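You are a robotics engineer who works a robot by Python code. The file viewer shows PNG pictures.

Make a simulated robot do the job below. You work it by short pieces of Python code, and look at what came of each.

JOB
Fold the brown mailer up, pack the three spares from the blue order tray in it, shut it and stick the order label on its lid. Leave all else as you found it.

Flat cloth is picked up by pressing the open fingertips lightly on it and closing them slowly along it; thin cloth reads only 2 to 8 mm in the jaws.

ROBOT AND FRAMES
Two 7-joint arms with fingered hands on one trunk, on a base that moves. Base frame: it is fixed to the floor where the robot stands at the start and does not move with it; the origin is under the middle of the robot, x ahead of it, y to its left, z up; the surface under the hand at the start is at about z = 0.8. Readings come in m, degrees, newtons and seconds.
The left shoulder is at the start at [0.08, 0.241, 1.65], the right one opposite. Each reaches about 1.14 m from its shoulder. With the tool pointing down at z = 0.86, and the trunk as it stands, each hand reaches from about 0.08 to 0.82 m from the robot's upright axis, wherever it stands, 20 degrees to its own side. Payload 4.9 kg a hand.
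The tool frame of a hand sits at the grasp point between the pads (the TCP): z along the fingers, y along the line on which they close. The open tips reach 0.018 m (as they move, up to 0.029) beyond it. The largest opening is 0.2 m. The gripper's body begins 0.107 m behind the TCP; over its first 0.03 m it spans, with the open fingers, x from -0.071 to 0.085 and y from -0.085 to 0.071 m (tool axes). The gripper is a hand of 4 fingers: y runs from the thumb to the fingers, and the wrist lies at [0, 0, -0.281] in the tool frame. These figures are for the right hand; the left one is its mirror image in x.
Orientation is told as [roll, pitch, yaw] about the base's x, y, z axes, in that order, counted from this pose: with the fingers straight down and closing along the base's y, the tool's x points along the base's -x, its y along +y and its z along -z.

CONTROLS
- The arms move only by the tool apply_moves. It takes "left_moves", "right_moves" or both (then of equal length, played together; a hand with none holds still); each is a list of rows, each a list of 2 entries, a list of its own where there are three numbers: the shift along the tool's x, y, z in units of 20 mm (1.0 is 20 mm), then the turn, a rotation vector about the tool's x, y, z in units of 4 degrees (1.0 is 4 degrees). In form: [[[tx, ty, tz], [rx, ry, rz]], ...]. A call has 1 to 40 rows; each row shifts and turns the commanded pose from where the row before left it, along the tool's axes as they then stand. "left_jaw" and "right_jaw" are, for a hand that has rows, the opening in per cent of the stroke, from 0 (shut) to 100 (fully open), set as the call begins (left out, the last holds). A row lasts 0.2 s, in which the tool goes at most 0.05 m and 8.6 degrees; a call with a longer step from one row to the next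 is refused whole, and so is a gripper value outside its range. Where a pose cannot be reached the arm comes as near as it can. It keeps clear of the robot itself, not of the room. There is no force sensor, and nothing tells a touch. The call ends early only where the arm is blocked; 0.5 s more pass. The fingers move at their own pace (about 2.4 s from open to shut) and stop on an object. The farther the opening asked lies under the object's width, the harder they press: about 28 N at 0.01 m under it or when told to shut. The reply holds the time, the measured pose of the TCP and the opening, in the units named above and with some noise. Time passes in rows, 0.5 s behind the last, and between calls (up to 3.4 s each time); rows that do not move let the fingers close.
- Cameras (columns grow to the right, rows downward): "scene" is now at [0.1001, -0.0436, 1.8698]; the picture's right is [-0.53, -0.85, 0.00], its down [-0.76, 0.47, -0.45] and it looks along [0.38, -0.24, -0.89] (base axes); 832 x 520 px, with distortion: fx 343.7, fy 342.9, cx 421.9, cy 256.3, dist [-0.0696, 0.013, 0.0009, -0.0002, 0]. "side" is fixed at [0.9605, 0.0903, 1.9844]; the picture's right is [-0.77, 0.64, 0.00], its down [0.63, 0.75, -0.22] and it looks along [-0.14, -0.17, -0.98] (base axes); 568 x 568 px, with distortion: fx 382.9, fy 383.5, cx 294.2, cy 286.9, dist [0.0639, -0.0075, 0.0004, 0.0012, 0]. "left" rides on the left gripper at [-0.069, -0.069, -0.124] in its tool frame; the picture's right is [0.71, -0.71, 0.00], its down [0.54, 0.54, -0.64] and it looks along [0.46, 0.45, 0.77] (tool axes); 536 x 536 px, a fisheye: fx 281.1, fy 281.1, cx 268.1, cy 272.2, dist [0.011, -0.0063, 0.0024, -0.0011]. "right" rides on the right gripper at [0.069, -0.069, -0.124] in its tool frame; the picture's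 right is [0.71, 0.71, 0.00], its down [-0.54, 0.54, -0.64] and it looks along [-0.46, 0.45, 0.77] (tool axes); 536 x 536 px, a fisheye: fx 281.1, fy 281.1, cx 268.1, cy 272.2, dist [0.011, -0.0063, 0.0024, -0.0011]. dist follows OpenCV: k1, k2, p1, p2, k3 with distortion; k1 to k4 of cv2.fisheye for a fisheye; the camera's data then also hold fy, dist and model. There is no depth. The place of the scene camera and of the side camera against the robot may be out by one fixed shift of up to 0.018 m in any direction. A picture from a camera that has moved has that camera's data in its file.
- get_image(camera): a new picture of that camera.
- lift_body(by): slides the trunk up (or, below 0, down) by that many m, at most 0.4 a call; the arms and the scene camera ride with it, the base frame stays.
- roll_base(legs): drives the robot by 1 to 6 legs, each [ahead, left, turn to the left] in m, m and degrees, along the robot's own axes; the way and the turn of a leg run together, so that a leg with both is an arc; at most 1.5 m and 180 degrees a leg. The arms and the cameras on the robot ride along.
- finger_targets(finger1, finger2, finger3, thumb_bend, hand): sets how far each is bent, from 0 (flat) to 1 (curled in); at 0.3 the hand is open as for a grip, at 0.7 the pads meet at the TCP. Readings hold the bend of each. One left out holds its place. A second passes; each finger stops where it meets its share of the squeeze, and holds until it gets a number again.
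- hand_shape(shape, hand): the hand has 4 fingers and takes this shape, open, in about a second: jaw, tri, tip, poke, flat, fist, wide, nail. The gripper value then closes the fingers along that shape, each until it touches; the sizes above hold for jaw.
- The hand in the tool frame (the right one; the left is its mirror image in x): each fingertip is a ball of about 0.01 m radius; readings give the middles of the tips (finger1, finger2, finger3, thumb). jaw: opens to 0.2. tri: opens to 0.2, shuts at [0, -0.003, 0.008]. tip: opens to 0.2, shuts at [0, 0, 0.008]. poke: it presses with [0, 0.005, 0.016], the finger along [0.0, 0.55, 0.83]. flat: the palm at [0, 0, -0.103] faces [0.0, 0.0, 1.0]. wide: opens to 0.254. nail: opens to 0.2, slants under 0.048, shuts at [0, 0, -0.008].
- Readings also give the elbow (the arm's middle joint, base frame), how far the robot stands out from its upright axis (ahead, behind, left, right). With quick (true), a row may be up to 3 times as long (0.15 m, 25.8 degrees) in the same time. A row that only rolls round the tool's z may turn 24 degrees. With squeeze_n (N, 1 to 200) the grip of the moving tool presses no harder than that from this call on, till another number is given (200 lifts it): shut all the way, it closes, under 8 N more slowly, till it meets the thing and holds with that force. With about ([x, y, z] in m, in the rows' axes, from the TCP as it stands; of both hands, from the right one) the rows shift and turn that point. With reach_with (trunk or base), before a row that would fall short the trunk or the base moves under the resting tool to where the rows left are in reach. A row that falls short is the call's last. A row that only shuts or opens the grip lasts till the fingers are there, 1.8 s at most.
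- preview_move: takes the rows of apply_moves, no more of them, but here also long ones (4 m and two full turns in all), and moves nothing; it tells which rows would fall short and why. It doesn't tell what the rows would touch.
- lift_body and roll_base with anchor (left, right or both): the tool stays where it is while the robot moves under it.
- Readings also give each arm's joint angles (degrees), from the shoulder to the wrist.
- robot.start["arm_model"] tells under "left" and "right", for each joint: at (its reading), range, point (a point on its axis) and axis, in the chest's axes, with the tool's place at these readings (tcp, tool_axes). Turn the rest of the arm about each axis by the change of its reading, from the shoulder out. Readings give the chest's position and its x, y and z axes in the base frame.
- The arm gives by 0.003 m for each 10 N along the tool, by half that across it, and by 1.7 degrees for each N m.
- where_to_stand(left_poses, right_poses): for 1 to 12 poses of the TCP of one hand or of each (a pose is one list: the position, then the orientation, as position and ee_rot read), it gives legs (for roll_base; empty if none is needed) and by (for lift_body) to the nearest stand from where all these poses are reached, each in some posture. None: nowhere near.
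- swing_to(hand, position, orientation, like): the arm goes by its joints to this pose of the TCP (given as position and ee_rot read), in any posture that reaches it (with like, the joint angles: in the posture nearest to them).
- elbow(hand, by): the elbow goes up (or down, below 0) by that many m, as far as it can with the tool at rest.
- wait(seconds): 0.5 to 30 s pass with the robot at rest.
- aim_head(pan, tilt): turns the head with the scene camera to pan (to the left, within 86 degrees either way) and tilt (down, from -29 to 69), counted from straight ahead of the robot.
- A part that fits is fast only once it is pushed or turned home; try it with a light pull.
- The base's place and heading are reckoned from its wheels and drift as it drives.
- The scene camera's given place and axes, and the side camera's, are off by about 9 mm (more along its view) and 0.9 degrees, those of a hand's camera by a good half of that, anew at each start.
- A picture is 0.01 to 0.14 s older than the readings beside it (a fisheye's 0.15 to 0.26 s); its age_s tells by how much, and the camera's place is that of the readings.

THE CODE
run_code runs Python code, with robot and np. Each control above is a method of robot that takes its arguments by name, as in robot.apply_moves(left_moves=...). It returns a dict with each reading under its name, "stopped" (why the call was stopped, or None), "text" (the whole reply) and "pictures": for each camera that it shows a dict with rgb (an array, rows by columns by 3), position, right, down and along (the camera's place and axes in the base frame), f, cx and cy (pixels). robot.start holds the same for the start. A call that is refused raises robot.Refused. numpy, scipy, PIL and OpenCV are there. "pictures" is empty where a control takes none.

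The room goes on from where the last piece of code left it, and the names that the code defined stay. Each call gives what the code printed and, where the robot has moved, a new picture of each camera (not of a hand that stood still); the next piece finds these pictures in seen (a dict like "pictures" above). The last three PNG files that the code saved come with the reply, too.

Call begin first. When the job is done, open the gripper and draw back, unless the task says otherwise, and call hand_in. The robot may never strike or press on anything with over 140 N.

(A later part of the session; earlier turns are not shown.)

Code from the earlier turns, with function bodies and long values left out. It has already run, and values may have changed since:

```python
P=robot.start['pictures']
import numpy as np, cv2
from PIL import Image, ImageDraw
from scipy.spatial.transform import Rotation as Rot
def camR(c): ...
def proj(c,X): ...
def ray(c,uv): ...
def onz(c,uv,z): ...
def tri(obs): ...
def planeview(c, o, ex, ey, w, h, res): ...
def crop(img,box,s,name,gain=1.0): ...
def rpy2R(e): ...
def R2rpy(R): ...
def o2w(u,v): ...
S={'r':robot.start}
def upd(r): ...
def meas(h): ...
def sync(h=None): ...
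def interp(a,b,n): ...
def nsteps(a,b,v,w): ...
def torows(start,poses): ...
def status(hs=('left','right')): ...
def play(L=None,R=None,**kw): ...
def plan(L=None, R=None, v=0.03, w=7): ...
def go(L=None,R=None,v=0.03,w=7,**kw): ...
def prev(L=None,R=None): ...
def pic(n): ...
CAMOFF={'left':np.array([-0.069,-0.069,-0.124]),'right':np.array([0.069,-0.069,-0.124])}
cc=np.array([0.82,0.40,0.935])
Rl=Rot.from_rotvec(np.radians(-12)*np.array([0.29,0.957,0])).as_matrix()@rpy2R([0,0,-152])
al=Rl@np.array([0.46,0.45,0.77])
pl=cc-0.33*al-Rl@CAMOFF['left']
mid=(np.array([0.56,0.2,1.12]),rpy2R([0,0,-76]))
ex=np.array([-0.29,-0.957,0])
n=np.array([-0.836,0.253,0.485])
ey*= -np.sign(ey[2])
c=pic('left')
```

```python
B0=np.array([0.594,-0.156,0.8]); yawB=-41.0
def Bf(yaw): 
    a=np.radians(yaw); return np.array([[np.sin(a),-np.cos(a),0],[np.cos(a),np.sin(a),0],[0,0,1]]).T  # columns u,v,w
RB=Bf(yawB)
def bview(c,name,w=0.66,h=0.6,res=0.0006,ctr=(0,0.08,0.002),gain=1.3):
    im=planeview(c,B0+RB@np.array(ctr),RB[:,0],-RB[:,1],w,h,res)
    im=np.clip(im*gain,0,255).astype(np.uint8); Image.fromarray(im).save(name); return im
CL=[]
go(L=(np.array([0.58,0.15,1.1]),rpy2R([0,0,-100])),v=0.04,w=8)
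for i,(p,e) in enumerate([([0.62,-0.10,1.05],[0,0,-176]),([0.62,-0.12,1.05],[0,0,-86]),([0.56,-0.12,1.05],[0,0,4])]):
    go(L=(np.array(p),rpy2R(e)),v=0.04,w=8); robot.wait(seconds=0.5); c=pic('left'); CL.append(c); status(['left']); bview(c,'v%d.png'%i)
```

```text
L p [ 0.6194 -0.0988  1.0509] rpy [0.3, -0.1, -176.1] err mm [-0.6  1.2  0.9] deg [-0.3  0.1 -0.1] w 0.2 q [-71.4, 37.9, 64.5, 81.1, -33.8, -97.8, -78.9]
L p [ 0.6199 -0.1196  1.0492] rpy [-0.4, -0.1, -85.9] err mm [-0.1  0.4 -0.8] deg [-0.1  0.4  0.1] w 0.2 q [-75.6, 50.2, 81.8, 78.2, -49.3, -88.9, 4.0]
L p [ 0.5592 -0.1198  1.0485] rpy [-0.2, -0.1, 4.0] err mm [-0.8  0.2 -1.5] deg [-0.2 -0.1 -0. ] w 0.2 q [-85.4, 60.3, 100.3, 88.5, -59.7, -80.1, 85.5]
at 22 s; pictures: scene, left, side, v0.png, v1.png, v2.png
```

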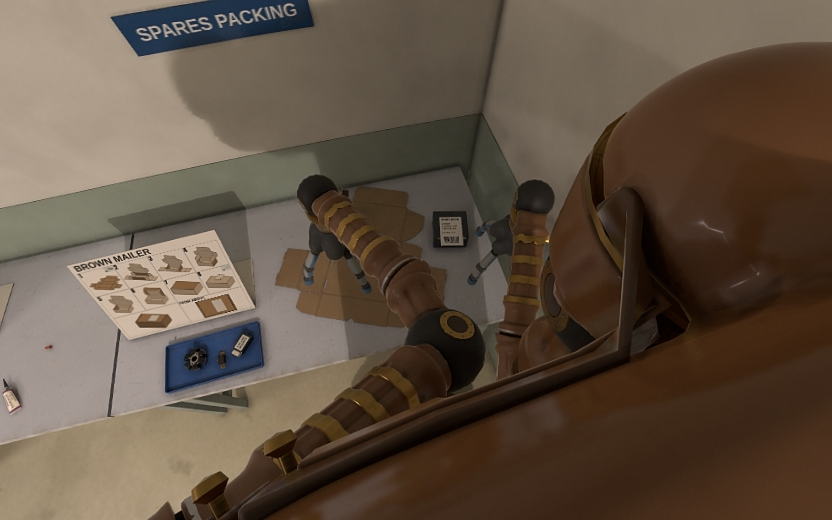

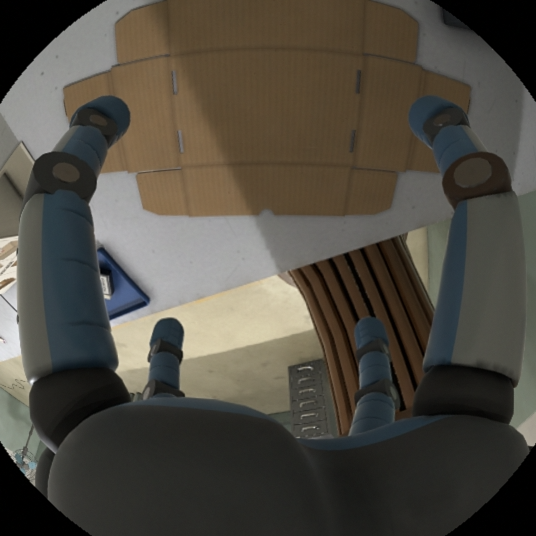

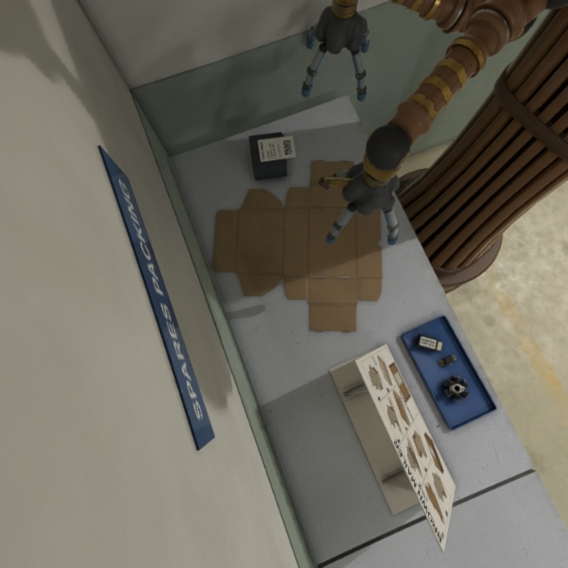

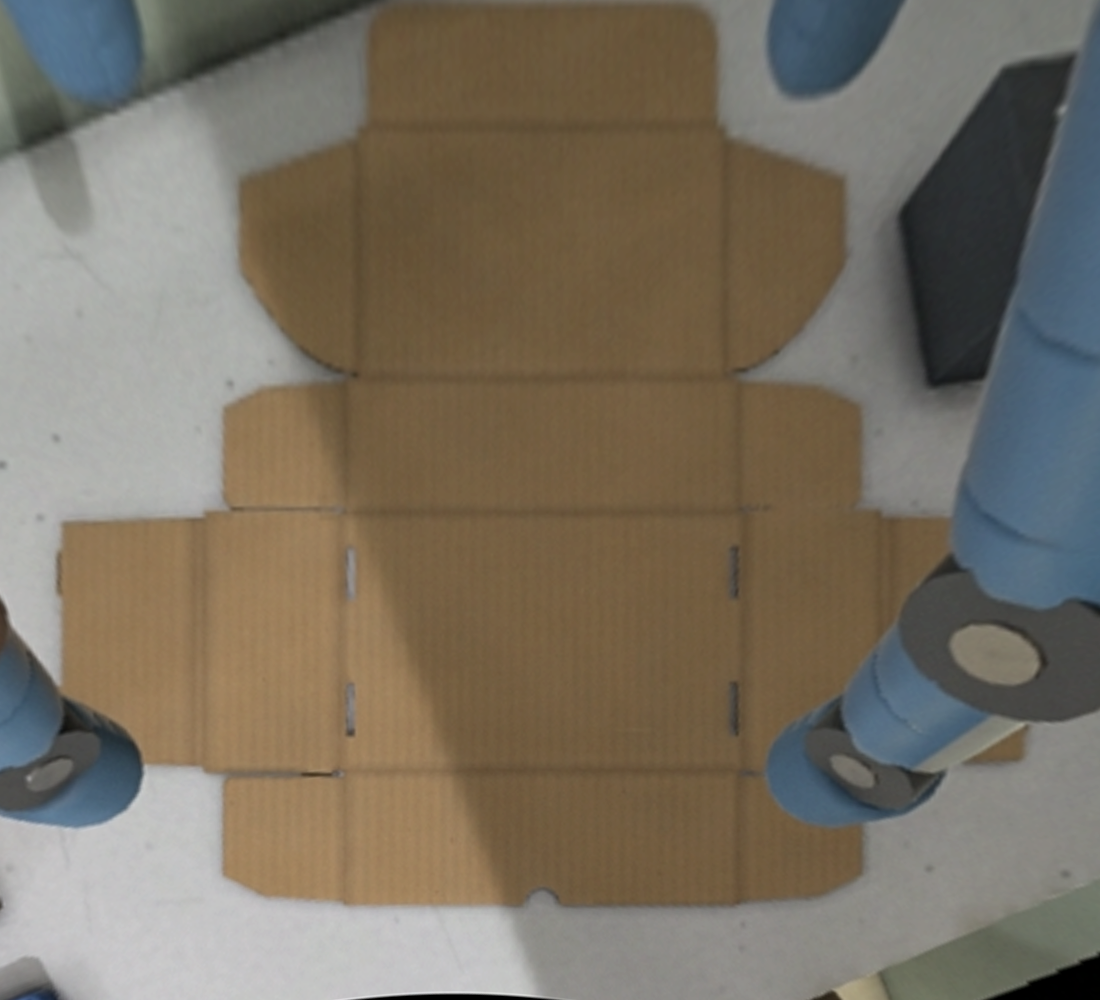

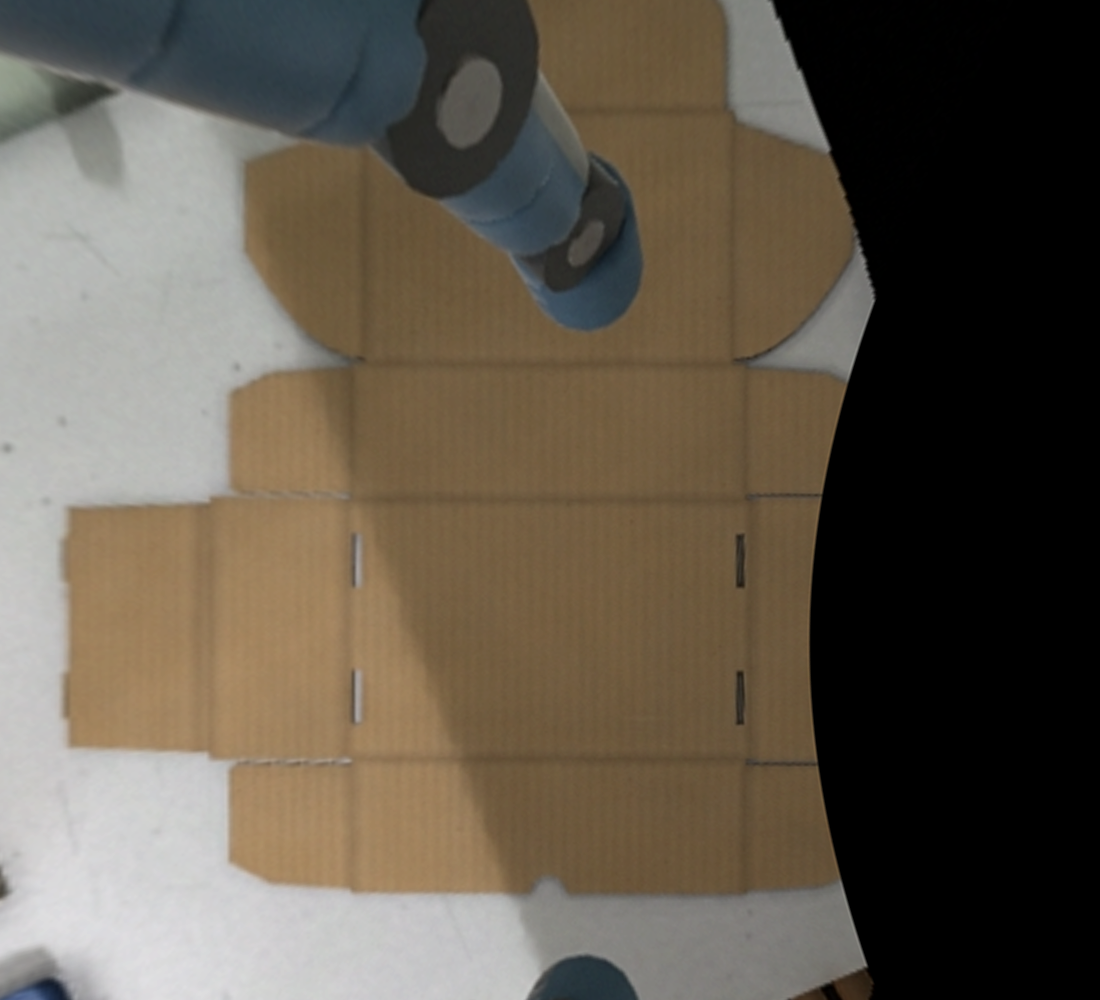

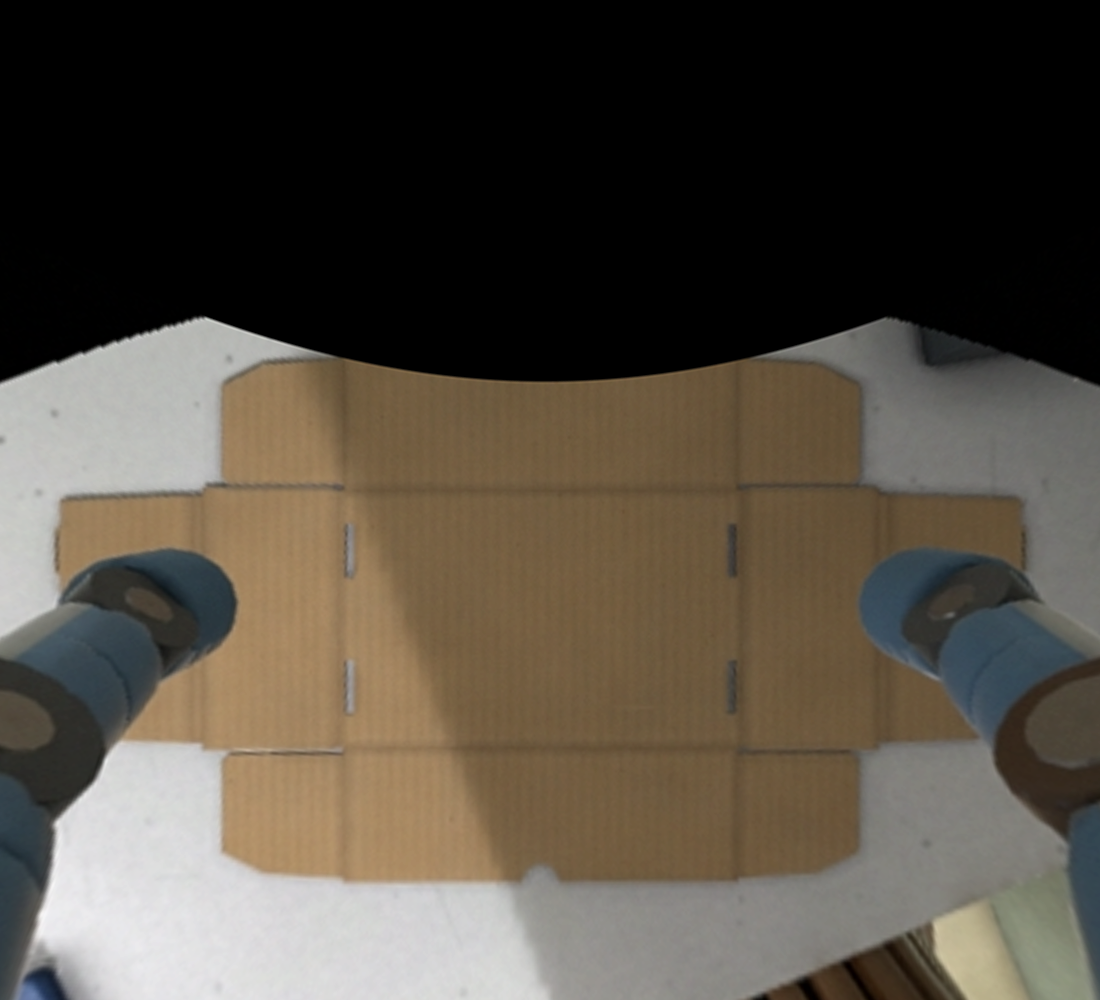

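```python
print('wall corner',tri([(P['scene'],(481,113)),(P['side'],(131,90))]))
def camdown(h,target,dist,yaw,tilt):
    # tool yawed, then tilted so that the camera looks more straight down
    R=rpy2R([0,0,yaw]); al=R@(-CAMOFF[h]); hz=np.array([al[0],al[1],0]); hz/=np.linalg.norm(hz)
    ax=np.cross(hz,[0,0,-1.]); R=Rot.from_rotvec(np.radians(tilt)*ax).as_matrix()@R
    al=R@(-CAMOFF[h]); al/=np.linalg.norm(al)
    return (np.array(target)-dist*al-R@CAMOFF[h],R)
for a in [(0.33,4,20),(0.30,-86,25),(0.30,-176,10),(0.42,-130,-15)]:
    t=camdown('left',B0,*a); print(t[0],R2rpy(t[1]))
    prev(L=t)
```

```text
wall corner (array([ 0.81679723, -0.74490144,  1.06497621]), [0.018776745337522653, 0.018776745337522598])
[ 0.63459493 -0.19128863  0.9635931 ] [-14.43275504 -13.99544536   5.78082111]
every row is in reach
left fingertips at the last pose, as now bent (base frame): [[0.742, -0.181, 0.983], [0.632, -0.086, 0.929], [0.53, -0.203, 0.93], [0.64, -0.299, 0.983]]
[ 0.57269437 -0.18050933  0.9384513 ] [-18.24890238 -17.38771833 -83.18626118]
every row is in reach
left fingertips at the last pose, as now bent (base frame): [[0.583, -0.286, 0.964], [0.675, -0.18, 0.898], [0.557, -0.078, 0.898], [0.465, -0.184, 0.964]]
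[ 0.54328167 -0.11191123  0.92532849] [  -7.10707611   -7.05302213 -175.56145141]
left hand would fall short: row 6, 7, 8, 9, 10, 11, 12 (row 6: joint 7 at its end (1 is at the shoulder); short by 0.004 m and 6.0 degrees; another posture of the arm reaches the last pose; with reach_with the robot looks for a place from which the rows are in reach)
left fingertips at the last pose, as now bent (base frame): [[0.433, -0.119, 0.931], [0.548, -0.219, 0.904], [0.651, -0.102, 0.904], [0.535, -0.001, 0.93]]
[ 0.38483815 -0.17429929  0.95706691] [  10.72858312   10.54529059 -129.0070272 ]
every row is in reach
left fingertips at the last pose, as now bent (base frame): [[0.318, -0.257, 0.93], [0.468, -0.244, 0.97], [0.454, -0.089, 0.969], [0.305, -0.102, 0.929]]
at 22 s; pictures: scene, side
```

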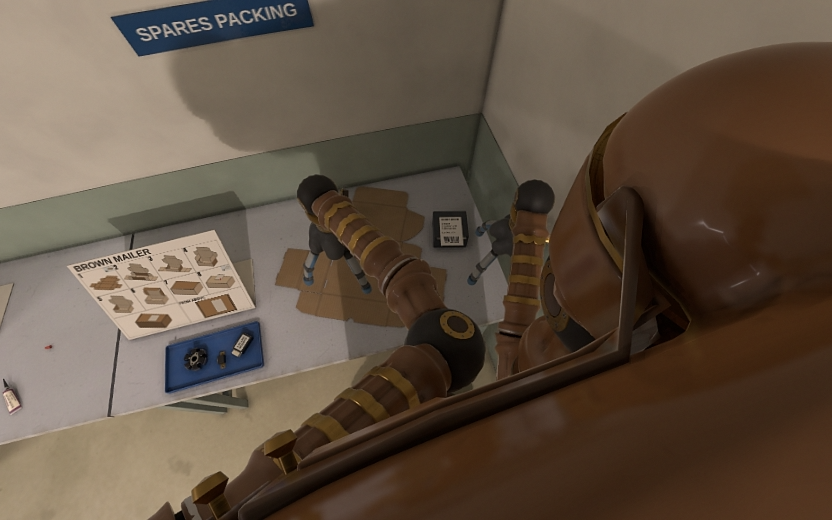

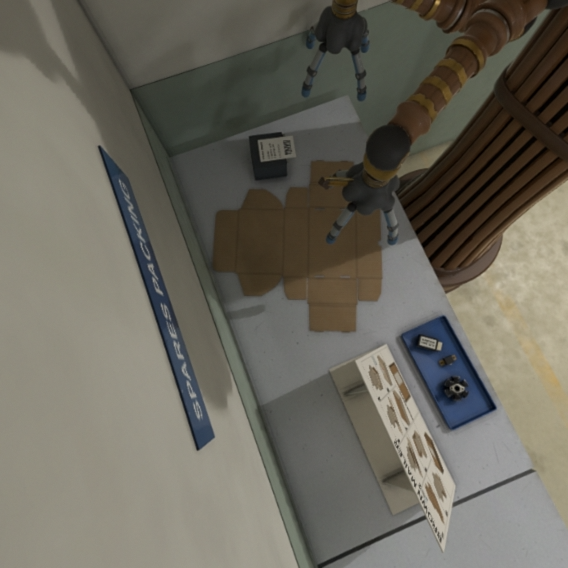

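```python
def snap(h):
    upd(robot.wait(seconds=0.5)); c=pic(h); c['hand']=h; c['tcp']=meas(h); return c
for a in [(0.33,4,20),(0.30,-86,25),(0.30,-150,10),(0.42,-130,-15)]:
    go(L=camdown('left',B0,*a),v=0.04,w=8); CL.append(snap('left')); status(['left'])
go(L=[(np.array([0.45,0.05,1.05]),rpy2R([0,0,-90])),(np.array([0.48,0.25,1.05]),rpy2R([0,0,-60]))],v=0.04,w=8)
CS=[pic('side'),pic('scene')]
CR=[snap('right')]
for a in [(0.40,4,0),(0.33,94,15),(0.30,140,20),(0.36,50,-10)]:
    t=camdown('right',B0,*a); print(t[0],R2rpy(t[1])); prev(R=t)
```

```text
L p [ 0.635  -0.1903  0.9645] rpy [-14.5, -13.8, 5.8] err mm [0.4 1.  0.9] deg [-0.1  0.2  0. ] w 0.2 q [-81.2, 54.6, 102.2, 74.7, -40.6, -57.9, 83.8]
L p [ 0.5731 -0.1811  0.9378] rpy [-18.5, -17.3, -82.9] err mm [ 0.4 -0.6 -0.7] deg [0.1 0.2 0.2] w 0.2 q [-62.3, 44.5, 77.8, 55.4, -25.5, -88.9, 6.3]
L p [ 0.5288 -0.1386  0.9246] rpy [-6.7, -7.3, -149.7] err mm [-0.3  0.  -0.7] deg [-0.5  0.  -0.1] w 0.2 q [-71.7, 32.9, 60.5, 64.9, -27.4, -93.2, -41.0]
L p [ 0.3856 -0.1766  0.9573] rpy [10.7, 10.3, -129.1] err mm [ 0.8 -2.3  0.2] deg [-0.2  0.2 -0.1] w 0.2 q [-90.5, 3.5, 31.0, 95.9, -15.1, -91.9, 18.0]
[ 0.49573134 -0.26904517  0.99033985] [0. 0. 4.]
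every row is in reach
right fingertips at the last pose, as now bent (base frame): [[0.386, -0.276, 0.983], [0.487, -0.159, 0.983], [0.603, -0.261, 0.983], [0.502, -0.378, 0.983]]
[ 0.64520116 -0.20050849  0.95828258] [-10.72858312  10.54529059  93.0070272 ]
every row is in reach
right fingertips at the last pose, as now bent (base frame): [[0.651, -0.308, 0.972], [0.539, -0.211, 0.931], [0.64, -0.094, 0.931], [0.753, -0.192, 0.972]]
[ 0.6382494  -0.15212868  0.93509405] [-14.43275504  13.99544536 138.21917889]
right hand would fall short: row 9, 10 (row 9: joint 1, 7 at its end (1 is at the shoulder); short by 0.007 m and 2.0 degrees; another posture of the arm reaches the last pose; with reach_with the robot looks for a place from which the rows are in reach)
right fingertips at the last pose, as now bent (base frame): [[0.718, -0.222, 0.955], [0.574, -0.235, 0.902], [0.561, -0.081, 0.902], [0.706, -0.068, 0.955]]
[ 0.60713817 -0.30616991  0.93477709] [ 7.10707611 -7.05302213 49.56145141]
every row is in reach
right fingertips at the last pose, as now bent (base frame): [[0.536, -0.386, 0.914], [0.522, -0.235, 0.941], [0.676, -0.222, 0.941], [0.69, -0.374, 0.915]]
at 36 s; pictures: scene, left, side
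```

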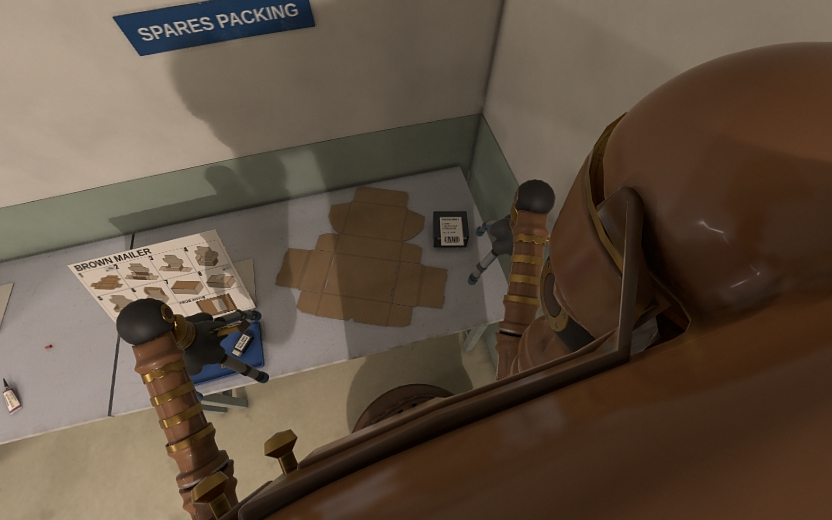

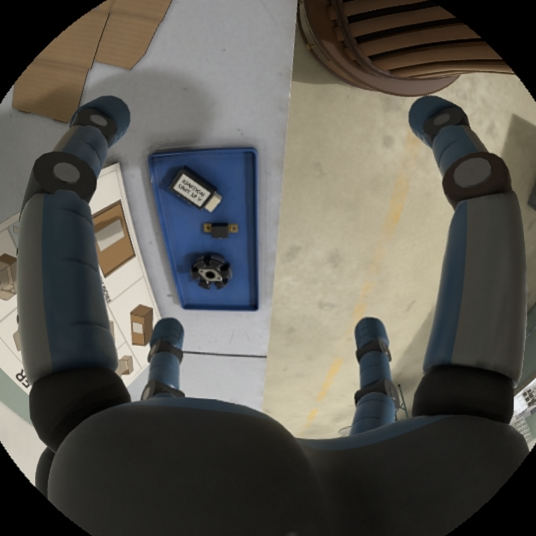

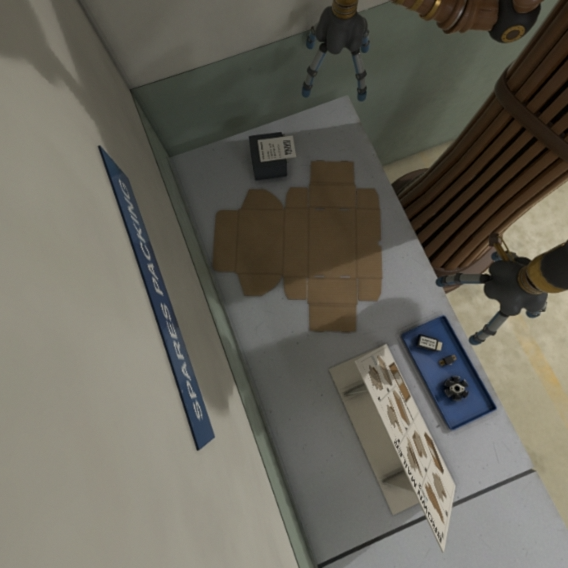

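```python
print('label',tri([(P['side'],proj(P['side'],o2w(980,420))),(P['scene'],proj(P['scene'],o2w(942,365)))]))
go(R=(np.array([0.40,-0.30,1.04]),rpy2R([0,0,4])),v=0.04,w=8)
for a in [(0.40,4,0),(0.40,50,-10),(0.33,94,15),(0.33,125,20),(0.32,-20,20)]:
    t=camdown('right',B0,*a); go(R=t,v=0.04,w=8); CR.append(snap('right')); status(['right']); print(S['r']['right_elbow'])
bview(CR[1],'a.png'); bview(CR[3],'b.png');
```

```text
label (array([ 0.55819795, -0.45975547,  0.88882187]), [0.01709511549325834, 0.017095115493258473])
R p [ 0.4938 -0.2702  0.9913] rpy [0.1, 0.0, 4.1] err mm [-1.9 -1.2  1. ] deg [0.1 0.  0.1] w 0.1997 q [14.3, -4.9, -9.5, 110.6, -0.8, -105.7, -99.1]
[0.0848, -0.2342, 1.1998]
R p [ 0.6098 -0.3345  0.961 ] rpy [7.0, -7.2, 49.6] err mm [ 0.1  1.4 -0.4] deg [ 0.  -0.2  0. ] w 0.1997 q [19.5, 11.9, -5.4, 86.4, 10.9, -101.1, -152.4]
[0.2094, -0.2811, 1.2214]
R p [ 0.6447 -0.2008  0.9588] rpy [-10.6, 10.4, 93.1] err mm [-0.5 -0.3  0.5] deg [0.1 0.1 0.1] w 0.1997 q [8.9, 8.0, -21.2, 91.0, -8.9, -89.3, -172.5]
[0.179, -0.2415, 1.2126]
R p [ 0.646  -0.1648  0.963 ] rpy [-14.4, 14.2, 123.4] err mm [-1.   0.5 -0.6] deg [-0.2 -0.1  0.2] w 0.1997 q [59.7, 29.1, -98.8, 96.2, 12.8, -78.6, -172.9]
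[0.2201, -0.4036, 1.2564]
R p [ 0.5469 -0.1776  0.9551] rpy [-14.8, 14.2, -21.6] err mm [-1.2 -0.2  1. ] deg [-0.3  0.3  0.3] w 0.1997 q [24.6, 18.2, -47.4, 81.2, 12.0, -113.8, -48.3]
[0.2434, -0.2826, 1.2325]
at 52 s; pictures: scene, right, side, a.png, b.png
```

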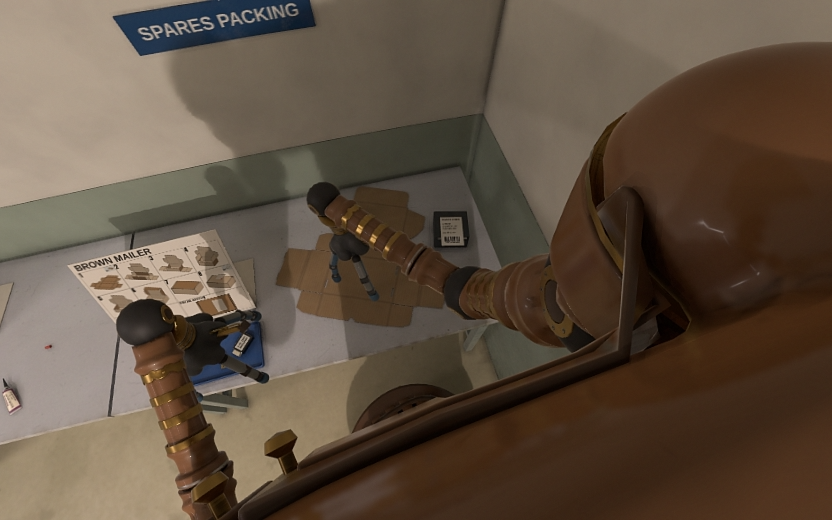

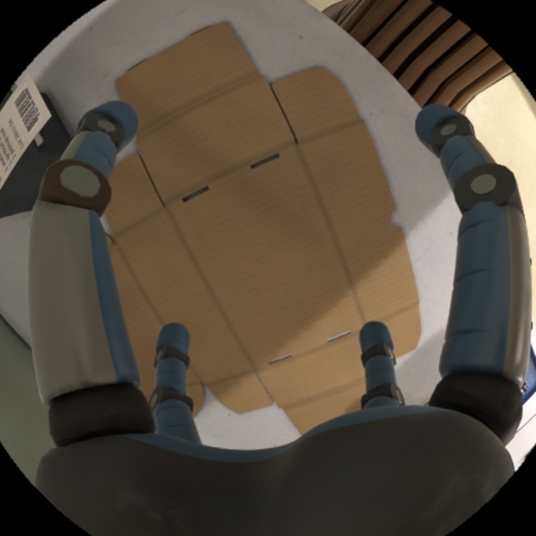

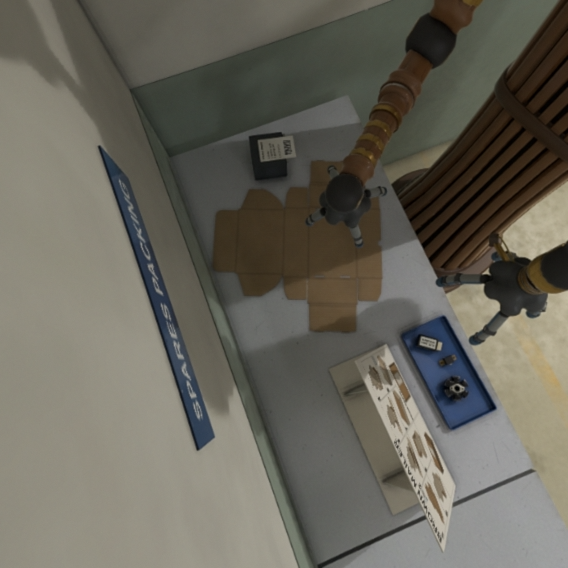

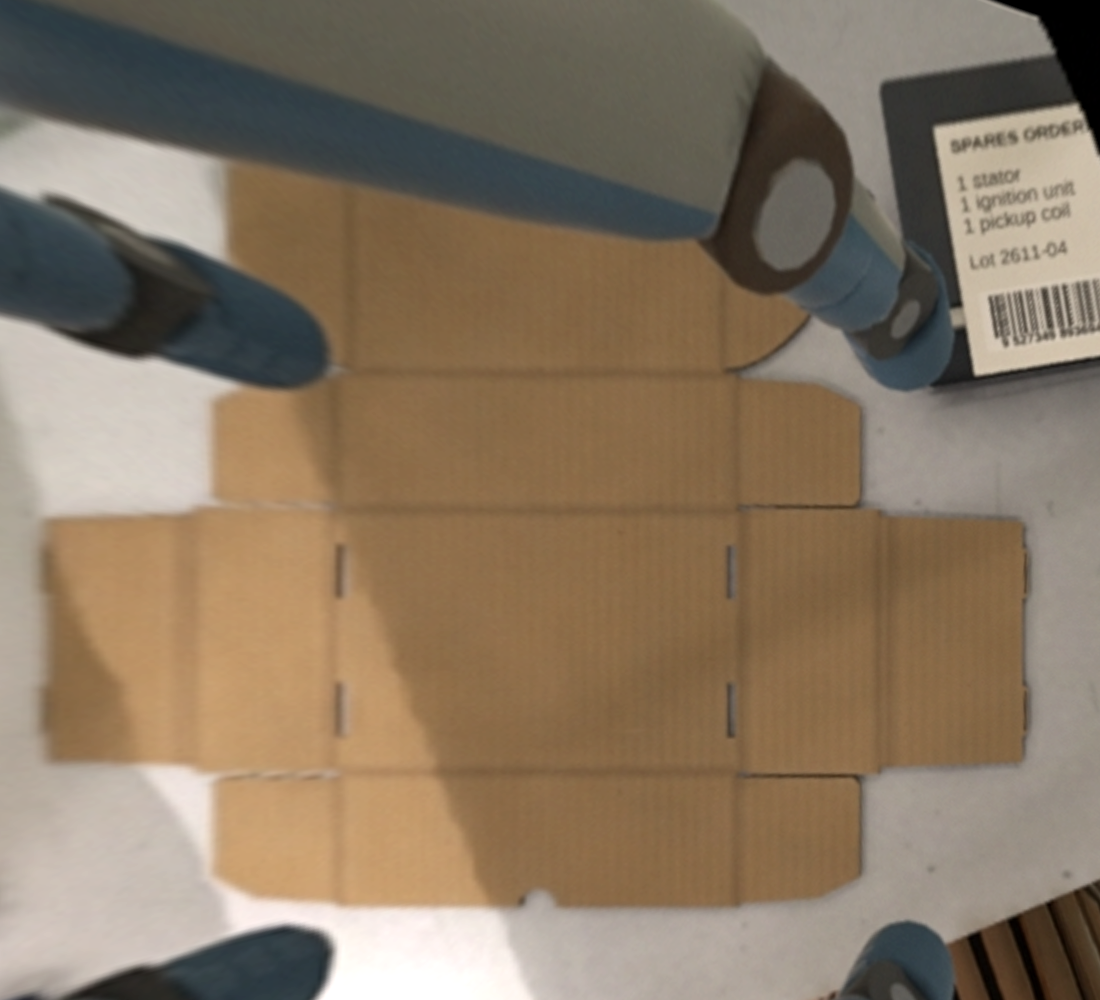

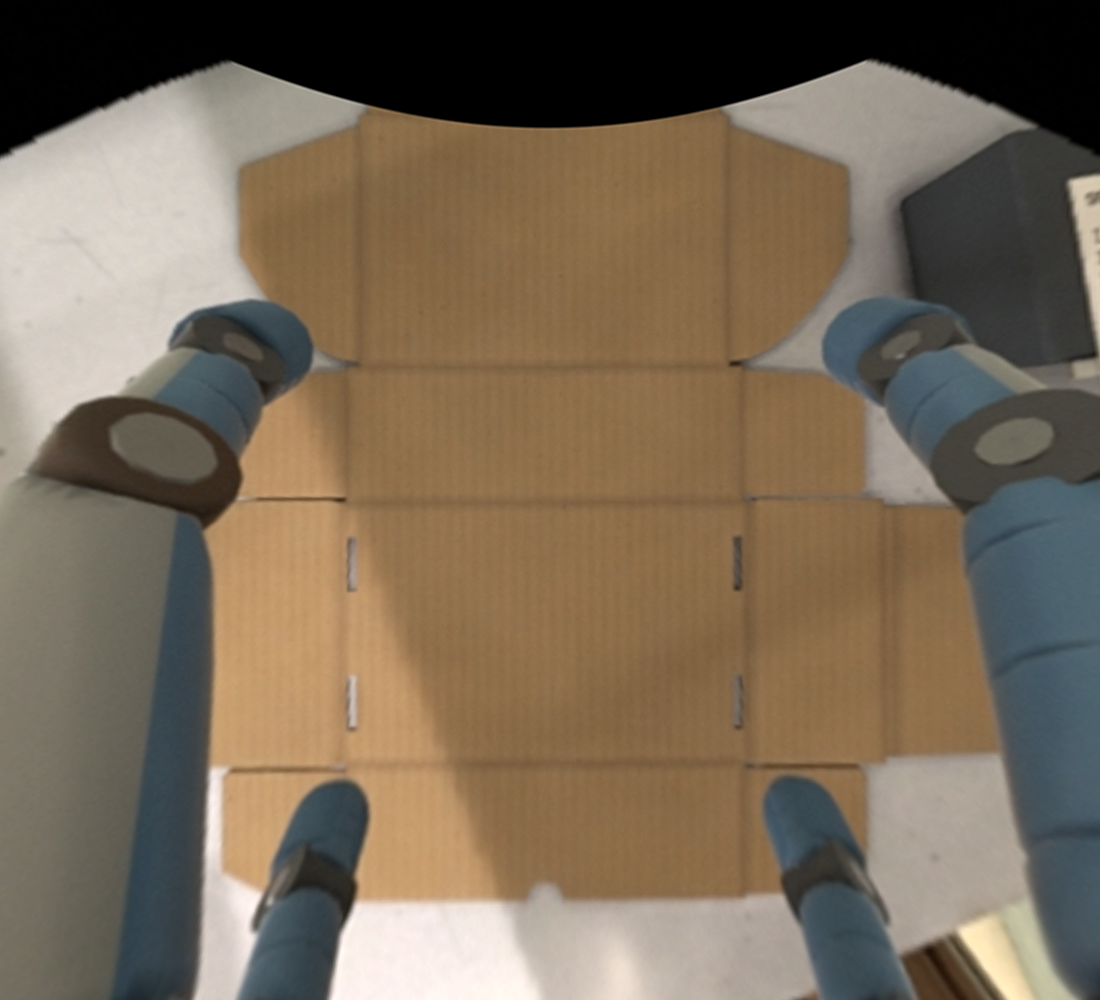

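```python
from scipy.optimize import least_squares
import pickle
feat=[(351,573),(351,709),(734,572),(734,708),(541,895),(224,875),(862,875),(224,408),(862,407),(240,182),(845,177),(62,521),(205,513),(205,771),(880,511),(347,376),(738,376),(358,135),(727,133),(375,10),(712,10),(345,773),(742,773),(345,511),(742,511)]
def px2w(u,v,z=0.002): return B0+RB@np.array([(u-550)*0.0006,0.08-(v-500)*0.0006,z])
def hp(im):
    im=im.astype(np.float32)+5; g=np.log(im[...,2]); g=cv2.GaussianBlur(g,(0,0),1.5); return g-cv2.GaussianBlur(g,(0,0),12)
def rect(c): return planeview(c,B0+RB@np.array([0,0.08,0.002]),RB[:,0],-RB[:,1],0.66+0.12,0.6+0.12,0.0006)
ref=hp(rect(CL[0])); 
views=[('left',c) for c in CL]+[('right',c) for c in CR]+[('side',CS[0]),('scene',CS[1])]
obs=[]
for vi,(k,c) in enumerate(views):
    im=hp(rect(c)); n=0; ds=[]
    for fi,(u,v) in enumerate(feat):
        U,V=u+100,v+100; h=36; s=30 if k in('left','right') else 70
        T=ref[V-h:V+h+1,U-h:U+h+1]; W=im[max(V-h-s,0):V+h+s+1,max(U-h-s,0):U+h+s+1]
        m=cv2.matchTemplate(W,T,cv2.TM_CCOEFF_NORMED); _,mx,_,lo=cv2.minMaxLoc(m)
        du=lo[0]+max(U-h-s,0)+h-U; dv=lo[1]+max(V-h-s,0)+h-V
        if mx>0.62: ds.append((fi,du,dv,mx))
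    if len(ds)>=3:
        md=np.median(np.array(ds)[:,1:3],0)
        for fi,du,dv,mx in ds:
            if np.hypot(du-md[0],dv-md[1])<14:
                obs.append((vi,fi,proj(c,px2w(feat[fi][0]+du,feat[fi][1]+dv)))); n+=1
        print(k,vi,n,md)
def corr(c,d):
    R=camR(c); c2=dict(c); Rn=Rot.from_rotvec(d[3:]).as_matrix()@R
    c2['position']=np.array(c['position'])+R.T@d[:3]; c2['right'],c2['down'],c2['along']=Rn; return c2
names=['left','right','side','scene']
X0=np.array([px2w(*f) for f in feat])
def res(x):
    D=x[:24].reshape(4,6); z=x[24]; XY=x[25:].reshape(-1,2); cs=[corr(c,D[names.index(k)]) for k,c in views]
    r=[(proj(cs[vi],[XY[fi,0],XY[fi,1],z])-uv) for vi,fi,uv in obs]
    sg=np.array([[.004]*3+[.008]*3]*2+[[.012]*3+[.015]*3]*2)
    return np.concatenate([np.ravel(r)/0.7,(D/sg).ravel(),(XY-X0[:,:2]).ravel()/0.05])
sol=least_squares(res,np.concatenate([np.zeros(24),[0.802],X0[:,:2].ravel()]),loss='soft_l1',x_scale=0.01)
D=sol.x[:24].reshape(4,6); DC={n:D[i] for i,n in enumerate(names)}
print(np.round(D[:,:3]*1000,1),np.round(np.degrees(D[:,3:]),2),'z',sol.x[24])
rr=res(sol.x)[:2*len(obs)].reshape(-1,2)*0.7
for vi in range(len(views)):
    m=[i for i,o in enumerate(obs) if o[0]==vi]
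    if m: print(views[vi][0],vi,np.round(rr[m].mean(0),2),np.round(np.median(np.linalg.norm(rr[m],axis=1)),2))
XY=sol.x[25:].reshape(-1,2); 
for f,p in zip(feat,XY): print(f,np.round(RB.T@(np.append(p,0.8)-B0),4)[:2])
```

```text
left 0 25 [0. 0.]
left 1 15 [  7. -13.]
left 2 15 [ -1. -24.]
left 3 13 [ -4. -23.]
left 4 12 [  6. -10.]
left 5 11 [ 4. -2.]
left 6 19 [14.  7.]
right 7 11 [-8. -4.]
right 8 11 [-3. -1.]
right 9 14 [ 0.5 -5.5]
right 10 10 [  3. -11.]
right 11 16 [  3.  -14.5]
right 12 11 [-7. -2.]
side 13 22 [-7. -9.]
scene 14 20 [-56.  31.]
[[  0.2   4.    4.9]
 [ -5.5   0.7   4.1]
 [ -4.6  -0.2  -5. ]
 [ 15.5  -6.7 -17.2]] [[ 0.02 -0.01 -0.21]
 [-0.41 -0.15 -0.4 ]
 [-0.02 -0.09 -0.19]
 [-0.28 -1.13 -0.67]] z 0.7979308337042312
left 0 [ 0.6  -0.41] 0.65
left 1 [ 0.23 -0.6 ] 0.84
left 2 [-1.33  0.79] 1.62
left 3 [0.14 1.17] 1.5
left 4 [-0.37 -0.41] 0.72
left 5 [ 0.27 -0.13] 0.66
left 6 [-0.42  0.25] 0.71
right 7 [0.13 0.09] 0.51
right 8 [-1.06 -0.02] 1.03
right 9 [-0.07 -0.03] 0.7
right 10 [ 0.51 -0.55] 0.84
right 11 [0.7  0.07] 0.89
right 12 [-0.53  0.28] 0.7
side 13 [0.02 0.02] 0.35
scene 14 [ 0.   -0.01] 0.14
(351, 573) [-0.1208  0.0428]
(351, 709) [-0.1223 -0.0426]
(734, 572) [0.1095 0.0422]
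(734, 708) [ 0.1082 -0.0401]
(541, 895) [-0.0071 -0.1517]
(224, 875) [-0.1986 -0.1385]
(862, 875) [ 0.186 -0.141]
(224, 408) [-0.1984  0.1445]
(862, 407) [0.1878 0.1413]
(240, 182) [-0.1894  0.281 ]
(845, 177) [0.1775 0.2816]
(62, 521) [-0.2967  0.0767]
(205, 513) [-0.21    0.0806]
(205, 771) [-0.2099 -0.0754]
(880, 511) [0.1979 0.0796]
(347, 376) [-0.1243  0.1632]
(738, 376) [0.1133 0.1616]
(358, 135) [-0.116   0.3085]
(727, 133) [0.1075 0.309 ]
(375, 10) [-0.1063  0.3856]
(712, 10) [0.0983 0.3829]
(345, 773) [-0.1267 -0.0781]
(742, 773) [ 0.1154 -0.0777]
(345, 511) [-0.1253  0.0809]
(742, 511) [0.1138 0.0792]
at 52 s; pictures: none, as the robot has not moved
```

```python
B0=B0+RB@np.array([-0.0058,0.001,0]); print(B0)
def pic(n):
    r=robot.get_image(camera=n); return corr(r['pictures'][n],DC[n])
def sn(n): return corr(seen[n],DC[n])
print('wall corner',tri([(corr(P['scene'],DC['scene']),(481,113)),(corr(P['side'],DC['side']),(131,90))]))
go(R=(np.array([0.45,-0.2,1.05]),rpy2R([0,0,-20])),v=0.04,w=8)
for b in [0,0.1,0.2,0.3,0.4,0.5,0.6,0.7]:
    r=upd(robot.finger_targets(finger2=b,hand='right')); print(b,r['right_bend'],r['right_fingertips'][1])
for b in [0.8,0.9,1.0]:
    r=upd(robot.finger_targets(finger2=b,hand='right')); print(b,r['right_bend'],r['right_fingertips'][1])
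for s in ['flat','fist','poke','tri','tip','wide','nail']:
    r=upd(robot.hand_shape(shape=s,hand='right')); print(s,r['right_bend'],r['right_fingertips'],r['right_width'])
```

```text
[ 0.59855985 -0.15227874  0.8       ]
wall corner (array([ 0.81316508, -0.79041471,  1.05116159]), [0.0005993491292878727, 0.0005993491292879198])
0 [0.3, 0.05, 0.3, 0.3] [0.0002, 0.1403, -0.0099]
0.1 [0.3, 0.11, 0.3, 0.3] [0.0005, 0.1382, -0.0089]
0.2 [0.3, 0.2, 0.3, 0.3] [0.0007, 0.1248, 0.0001]
0.3 [0.3, 0.3, 0.3, 0.3] [0.0002, 0.1104, 0.008]
0.4 [0.3, 0.37, 0.3, 0.31] [-0.0004, 0.0922, 0.0093]
0.5 [0.3, 0.5, 0.3, 0.31] [0.0, 0.0608, 0.008]
0.6 [0.3, 0.6, 0.3, 0.32] [0.0007, 0.0358, 0.0087]
0.7 [0.3, 0.68, 0.3, 0.32] [0.0, 0.0145, 0.0096]
0.8 [0.3, 0.8, 0.3, 0.32] [-0.0004, -0.0102, -0.0096]
0.9 [0.3, 0.9, 0.3, 0.3] [0.0, -0.0222, -0.0335]
1.0 [0.3, 0.99, 0.3, 0.05] [-0.0001, -0.0264, -0.0556]
flat [0.56, 0.59, 0.56, 0.74] [[0.0362, 0.0042, 0.019], [-0.0008, 0.0283, 0.017], [-0.0358, 0.0035, 0.0192], [0.0005, 0.0199, -0.0041]] 0.0
fist [0.77, 0.78, 0.77, 0.93] [[-0.0004, -0.0014, -0.0075], [-0.0121, -0.0018, -0.0097], [0.0009, -0.015, -0.0067], [0.0008, 0.0046, -0.0246]] 0.0
poke [0.75, 0.75, 0.75, 0.81] [[0.033, -0.0002, -0.0353], [-0.0034, 0.0318, -0.0359], [-0.0322, -0.0001, -0.0344], [0.0002, 0.0061, 0.0053]] 0.0
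tri [0.31, 0.3, 0.31, 0.32] [[0.1081, -0.0004, 0.0083], [-0.0003, 0.109, 0.0085], [-0.1075, 0.0009, 0.0094], [0.0004, -0.1067, 0.0101]] 0.1927
tip [0.0, 0.3, 0.0, 0.3] [[0.1427, 0.0, -0.0096], [0.0003, 0.1099, 0.0083], [-0.1418, 0.0002, -0.0103], [-0.0001, -0.1102, 0.0082]] 0.1999
wide [0.06, 0.12, 0.12, 0.0] [[0.1389, -0.0004, -0.0097], [0.0004, 0.1371, -0.0085], [-0.1369, 0.0002, -0.0096], [-0.0005, -0.138, -0.0118]] 0.2504
nail [0.0, 0.29, 0.0, 0.3] [[0.1424, -0.0002, -0.0102], [-0.0004, 0.1109, 0.0072], [-0.1449, 0.0006, -0.0115], [-0.0003, -0.1089, 0.0081]] 0.2002
at 74 s; pictures: scene, right, side
```

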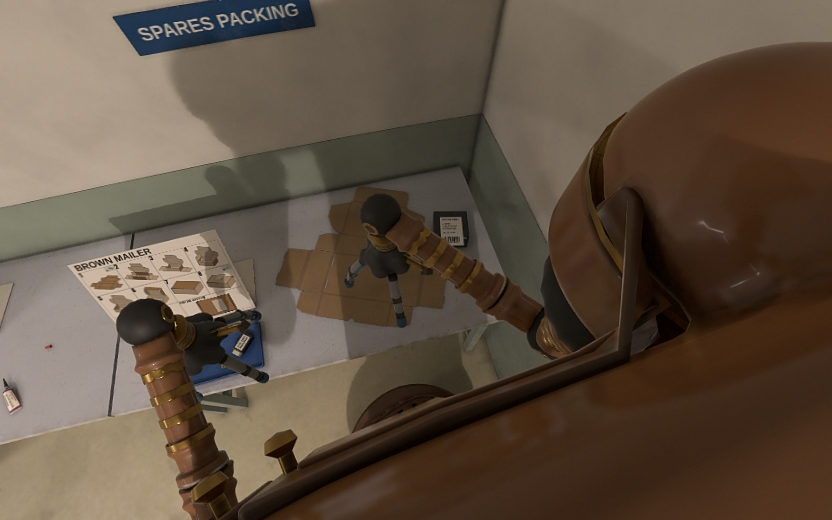

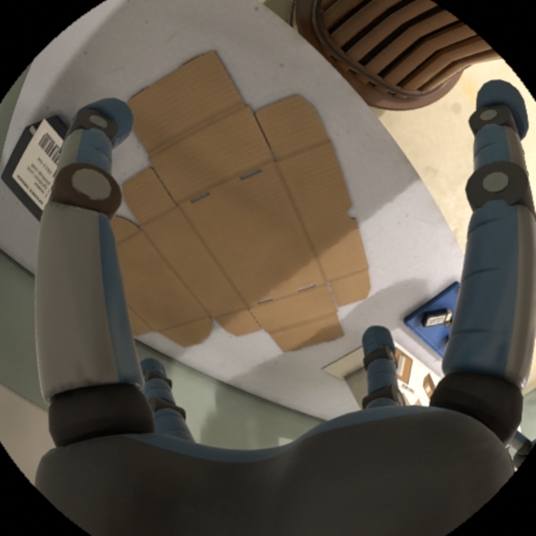

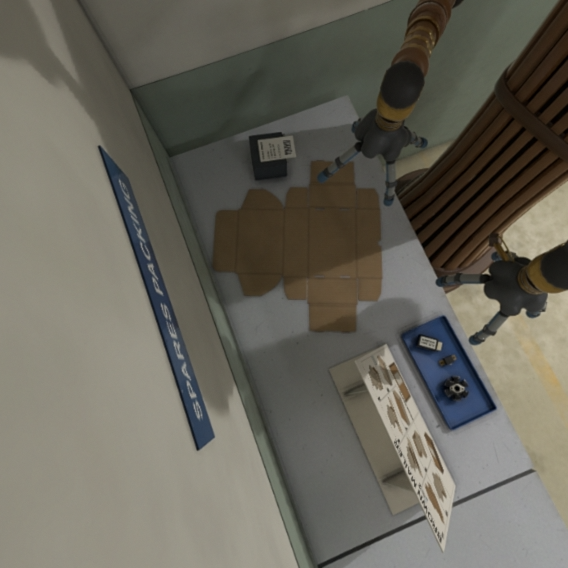

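```python
Z=[[[0,0,0],[0,0,0]]]
def jaw(h,val,n=1,**kw):
    a={h+'_moves':Z*n,h+'_jaw':val}; a.update(kw); r=upd(robot.apply_moves(**a)); return r
ims=[]
for j in [40,24,15,0]:
    r=jaw('right',j,6); print(j,r['right_bend'],r['right_fingertips'],r['right_width'])
    c=pic('right'); ims.append(cv2.resize(c['rgb'][140:400,140:400],None,fx=2.2,fy=2.2,interpolation=cv2.INTER_CUBIC))
Image.fromarray(np.vstack([np.hstack(ims[:2]),np.hstack(ims[2:])])).save('a.png')
```

```text
40 [0.0, 0.54, 0.0, 0.54] [[0.1425, -0.0001, -0.0112], [-0.0003, 0.0505, 0.0069], [-0.1456, 0.0, -0.0147], [0.0003, -0.0501, 0.0079]] 0.0801
24 [0.0, 0.65, 0.0, 0.55] [[0.1465, 0.0003, -0.013], [-0.0002, 0.0332, -0.0085], [-0.1435, 0.0, -0.0116], [-0.0003, -0.0337, -0.0082]] 0.0481
15 [0.0, 0.7, 0.0, 0.59] [[0.1465, 0.0003, -0.013], [-0.0001, 0.0239, -0.0087], [-0.1461, 0.0, -0.0138], [0.0008, -0.025, -0.0084]] 0.0293
0 [0.25, 0.76, 0.25, 0.88] [[0.1173, 0.0008, 0.0053], [0.0001, 0.0059, -0.0076], [-0.118, -0.0001, 0.0049], [-0.0003, -0.007, -0.0092]] 0.0001
at 85 s; pictures: scene, right, side, a.png
```

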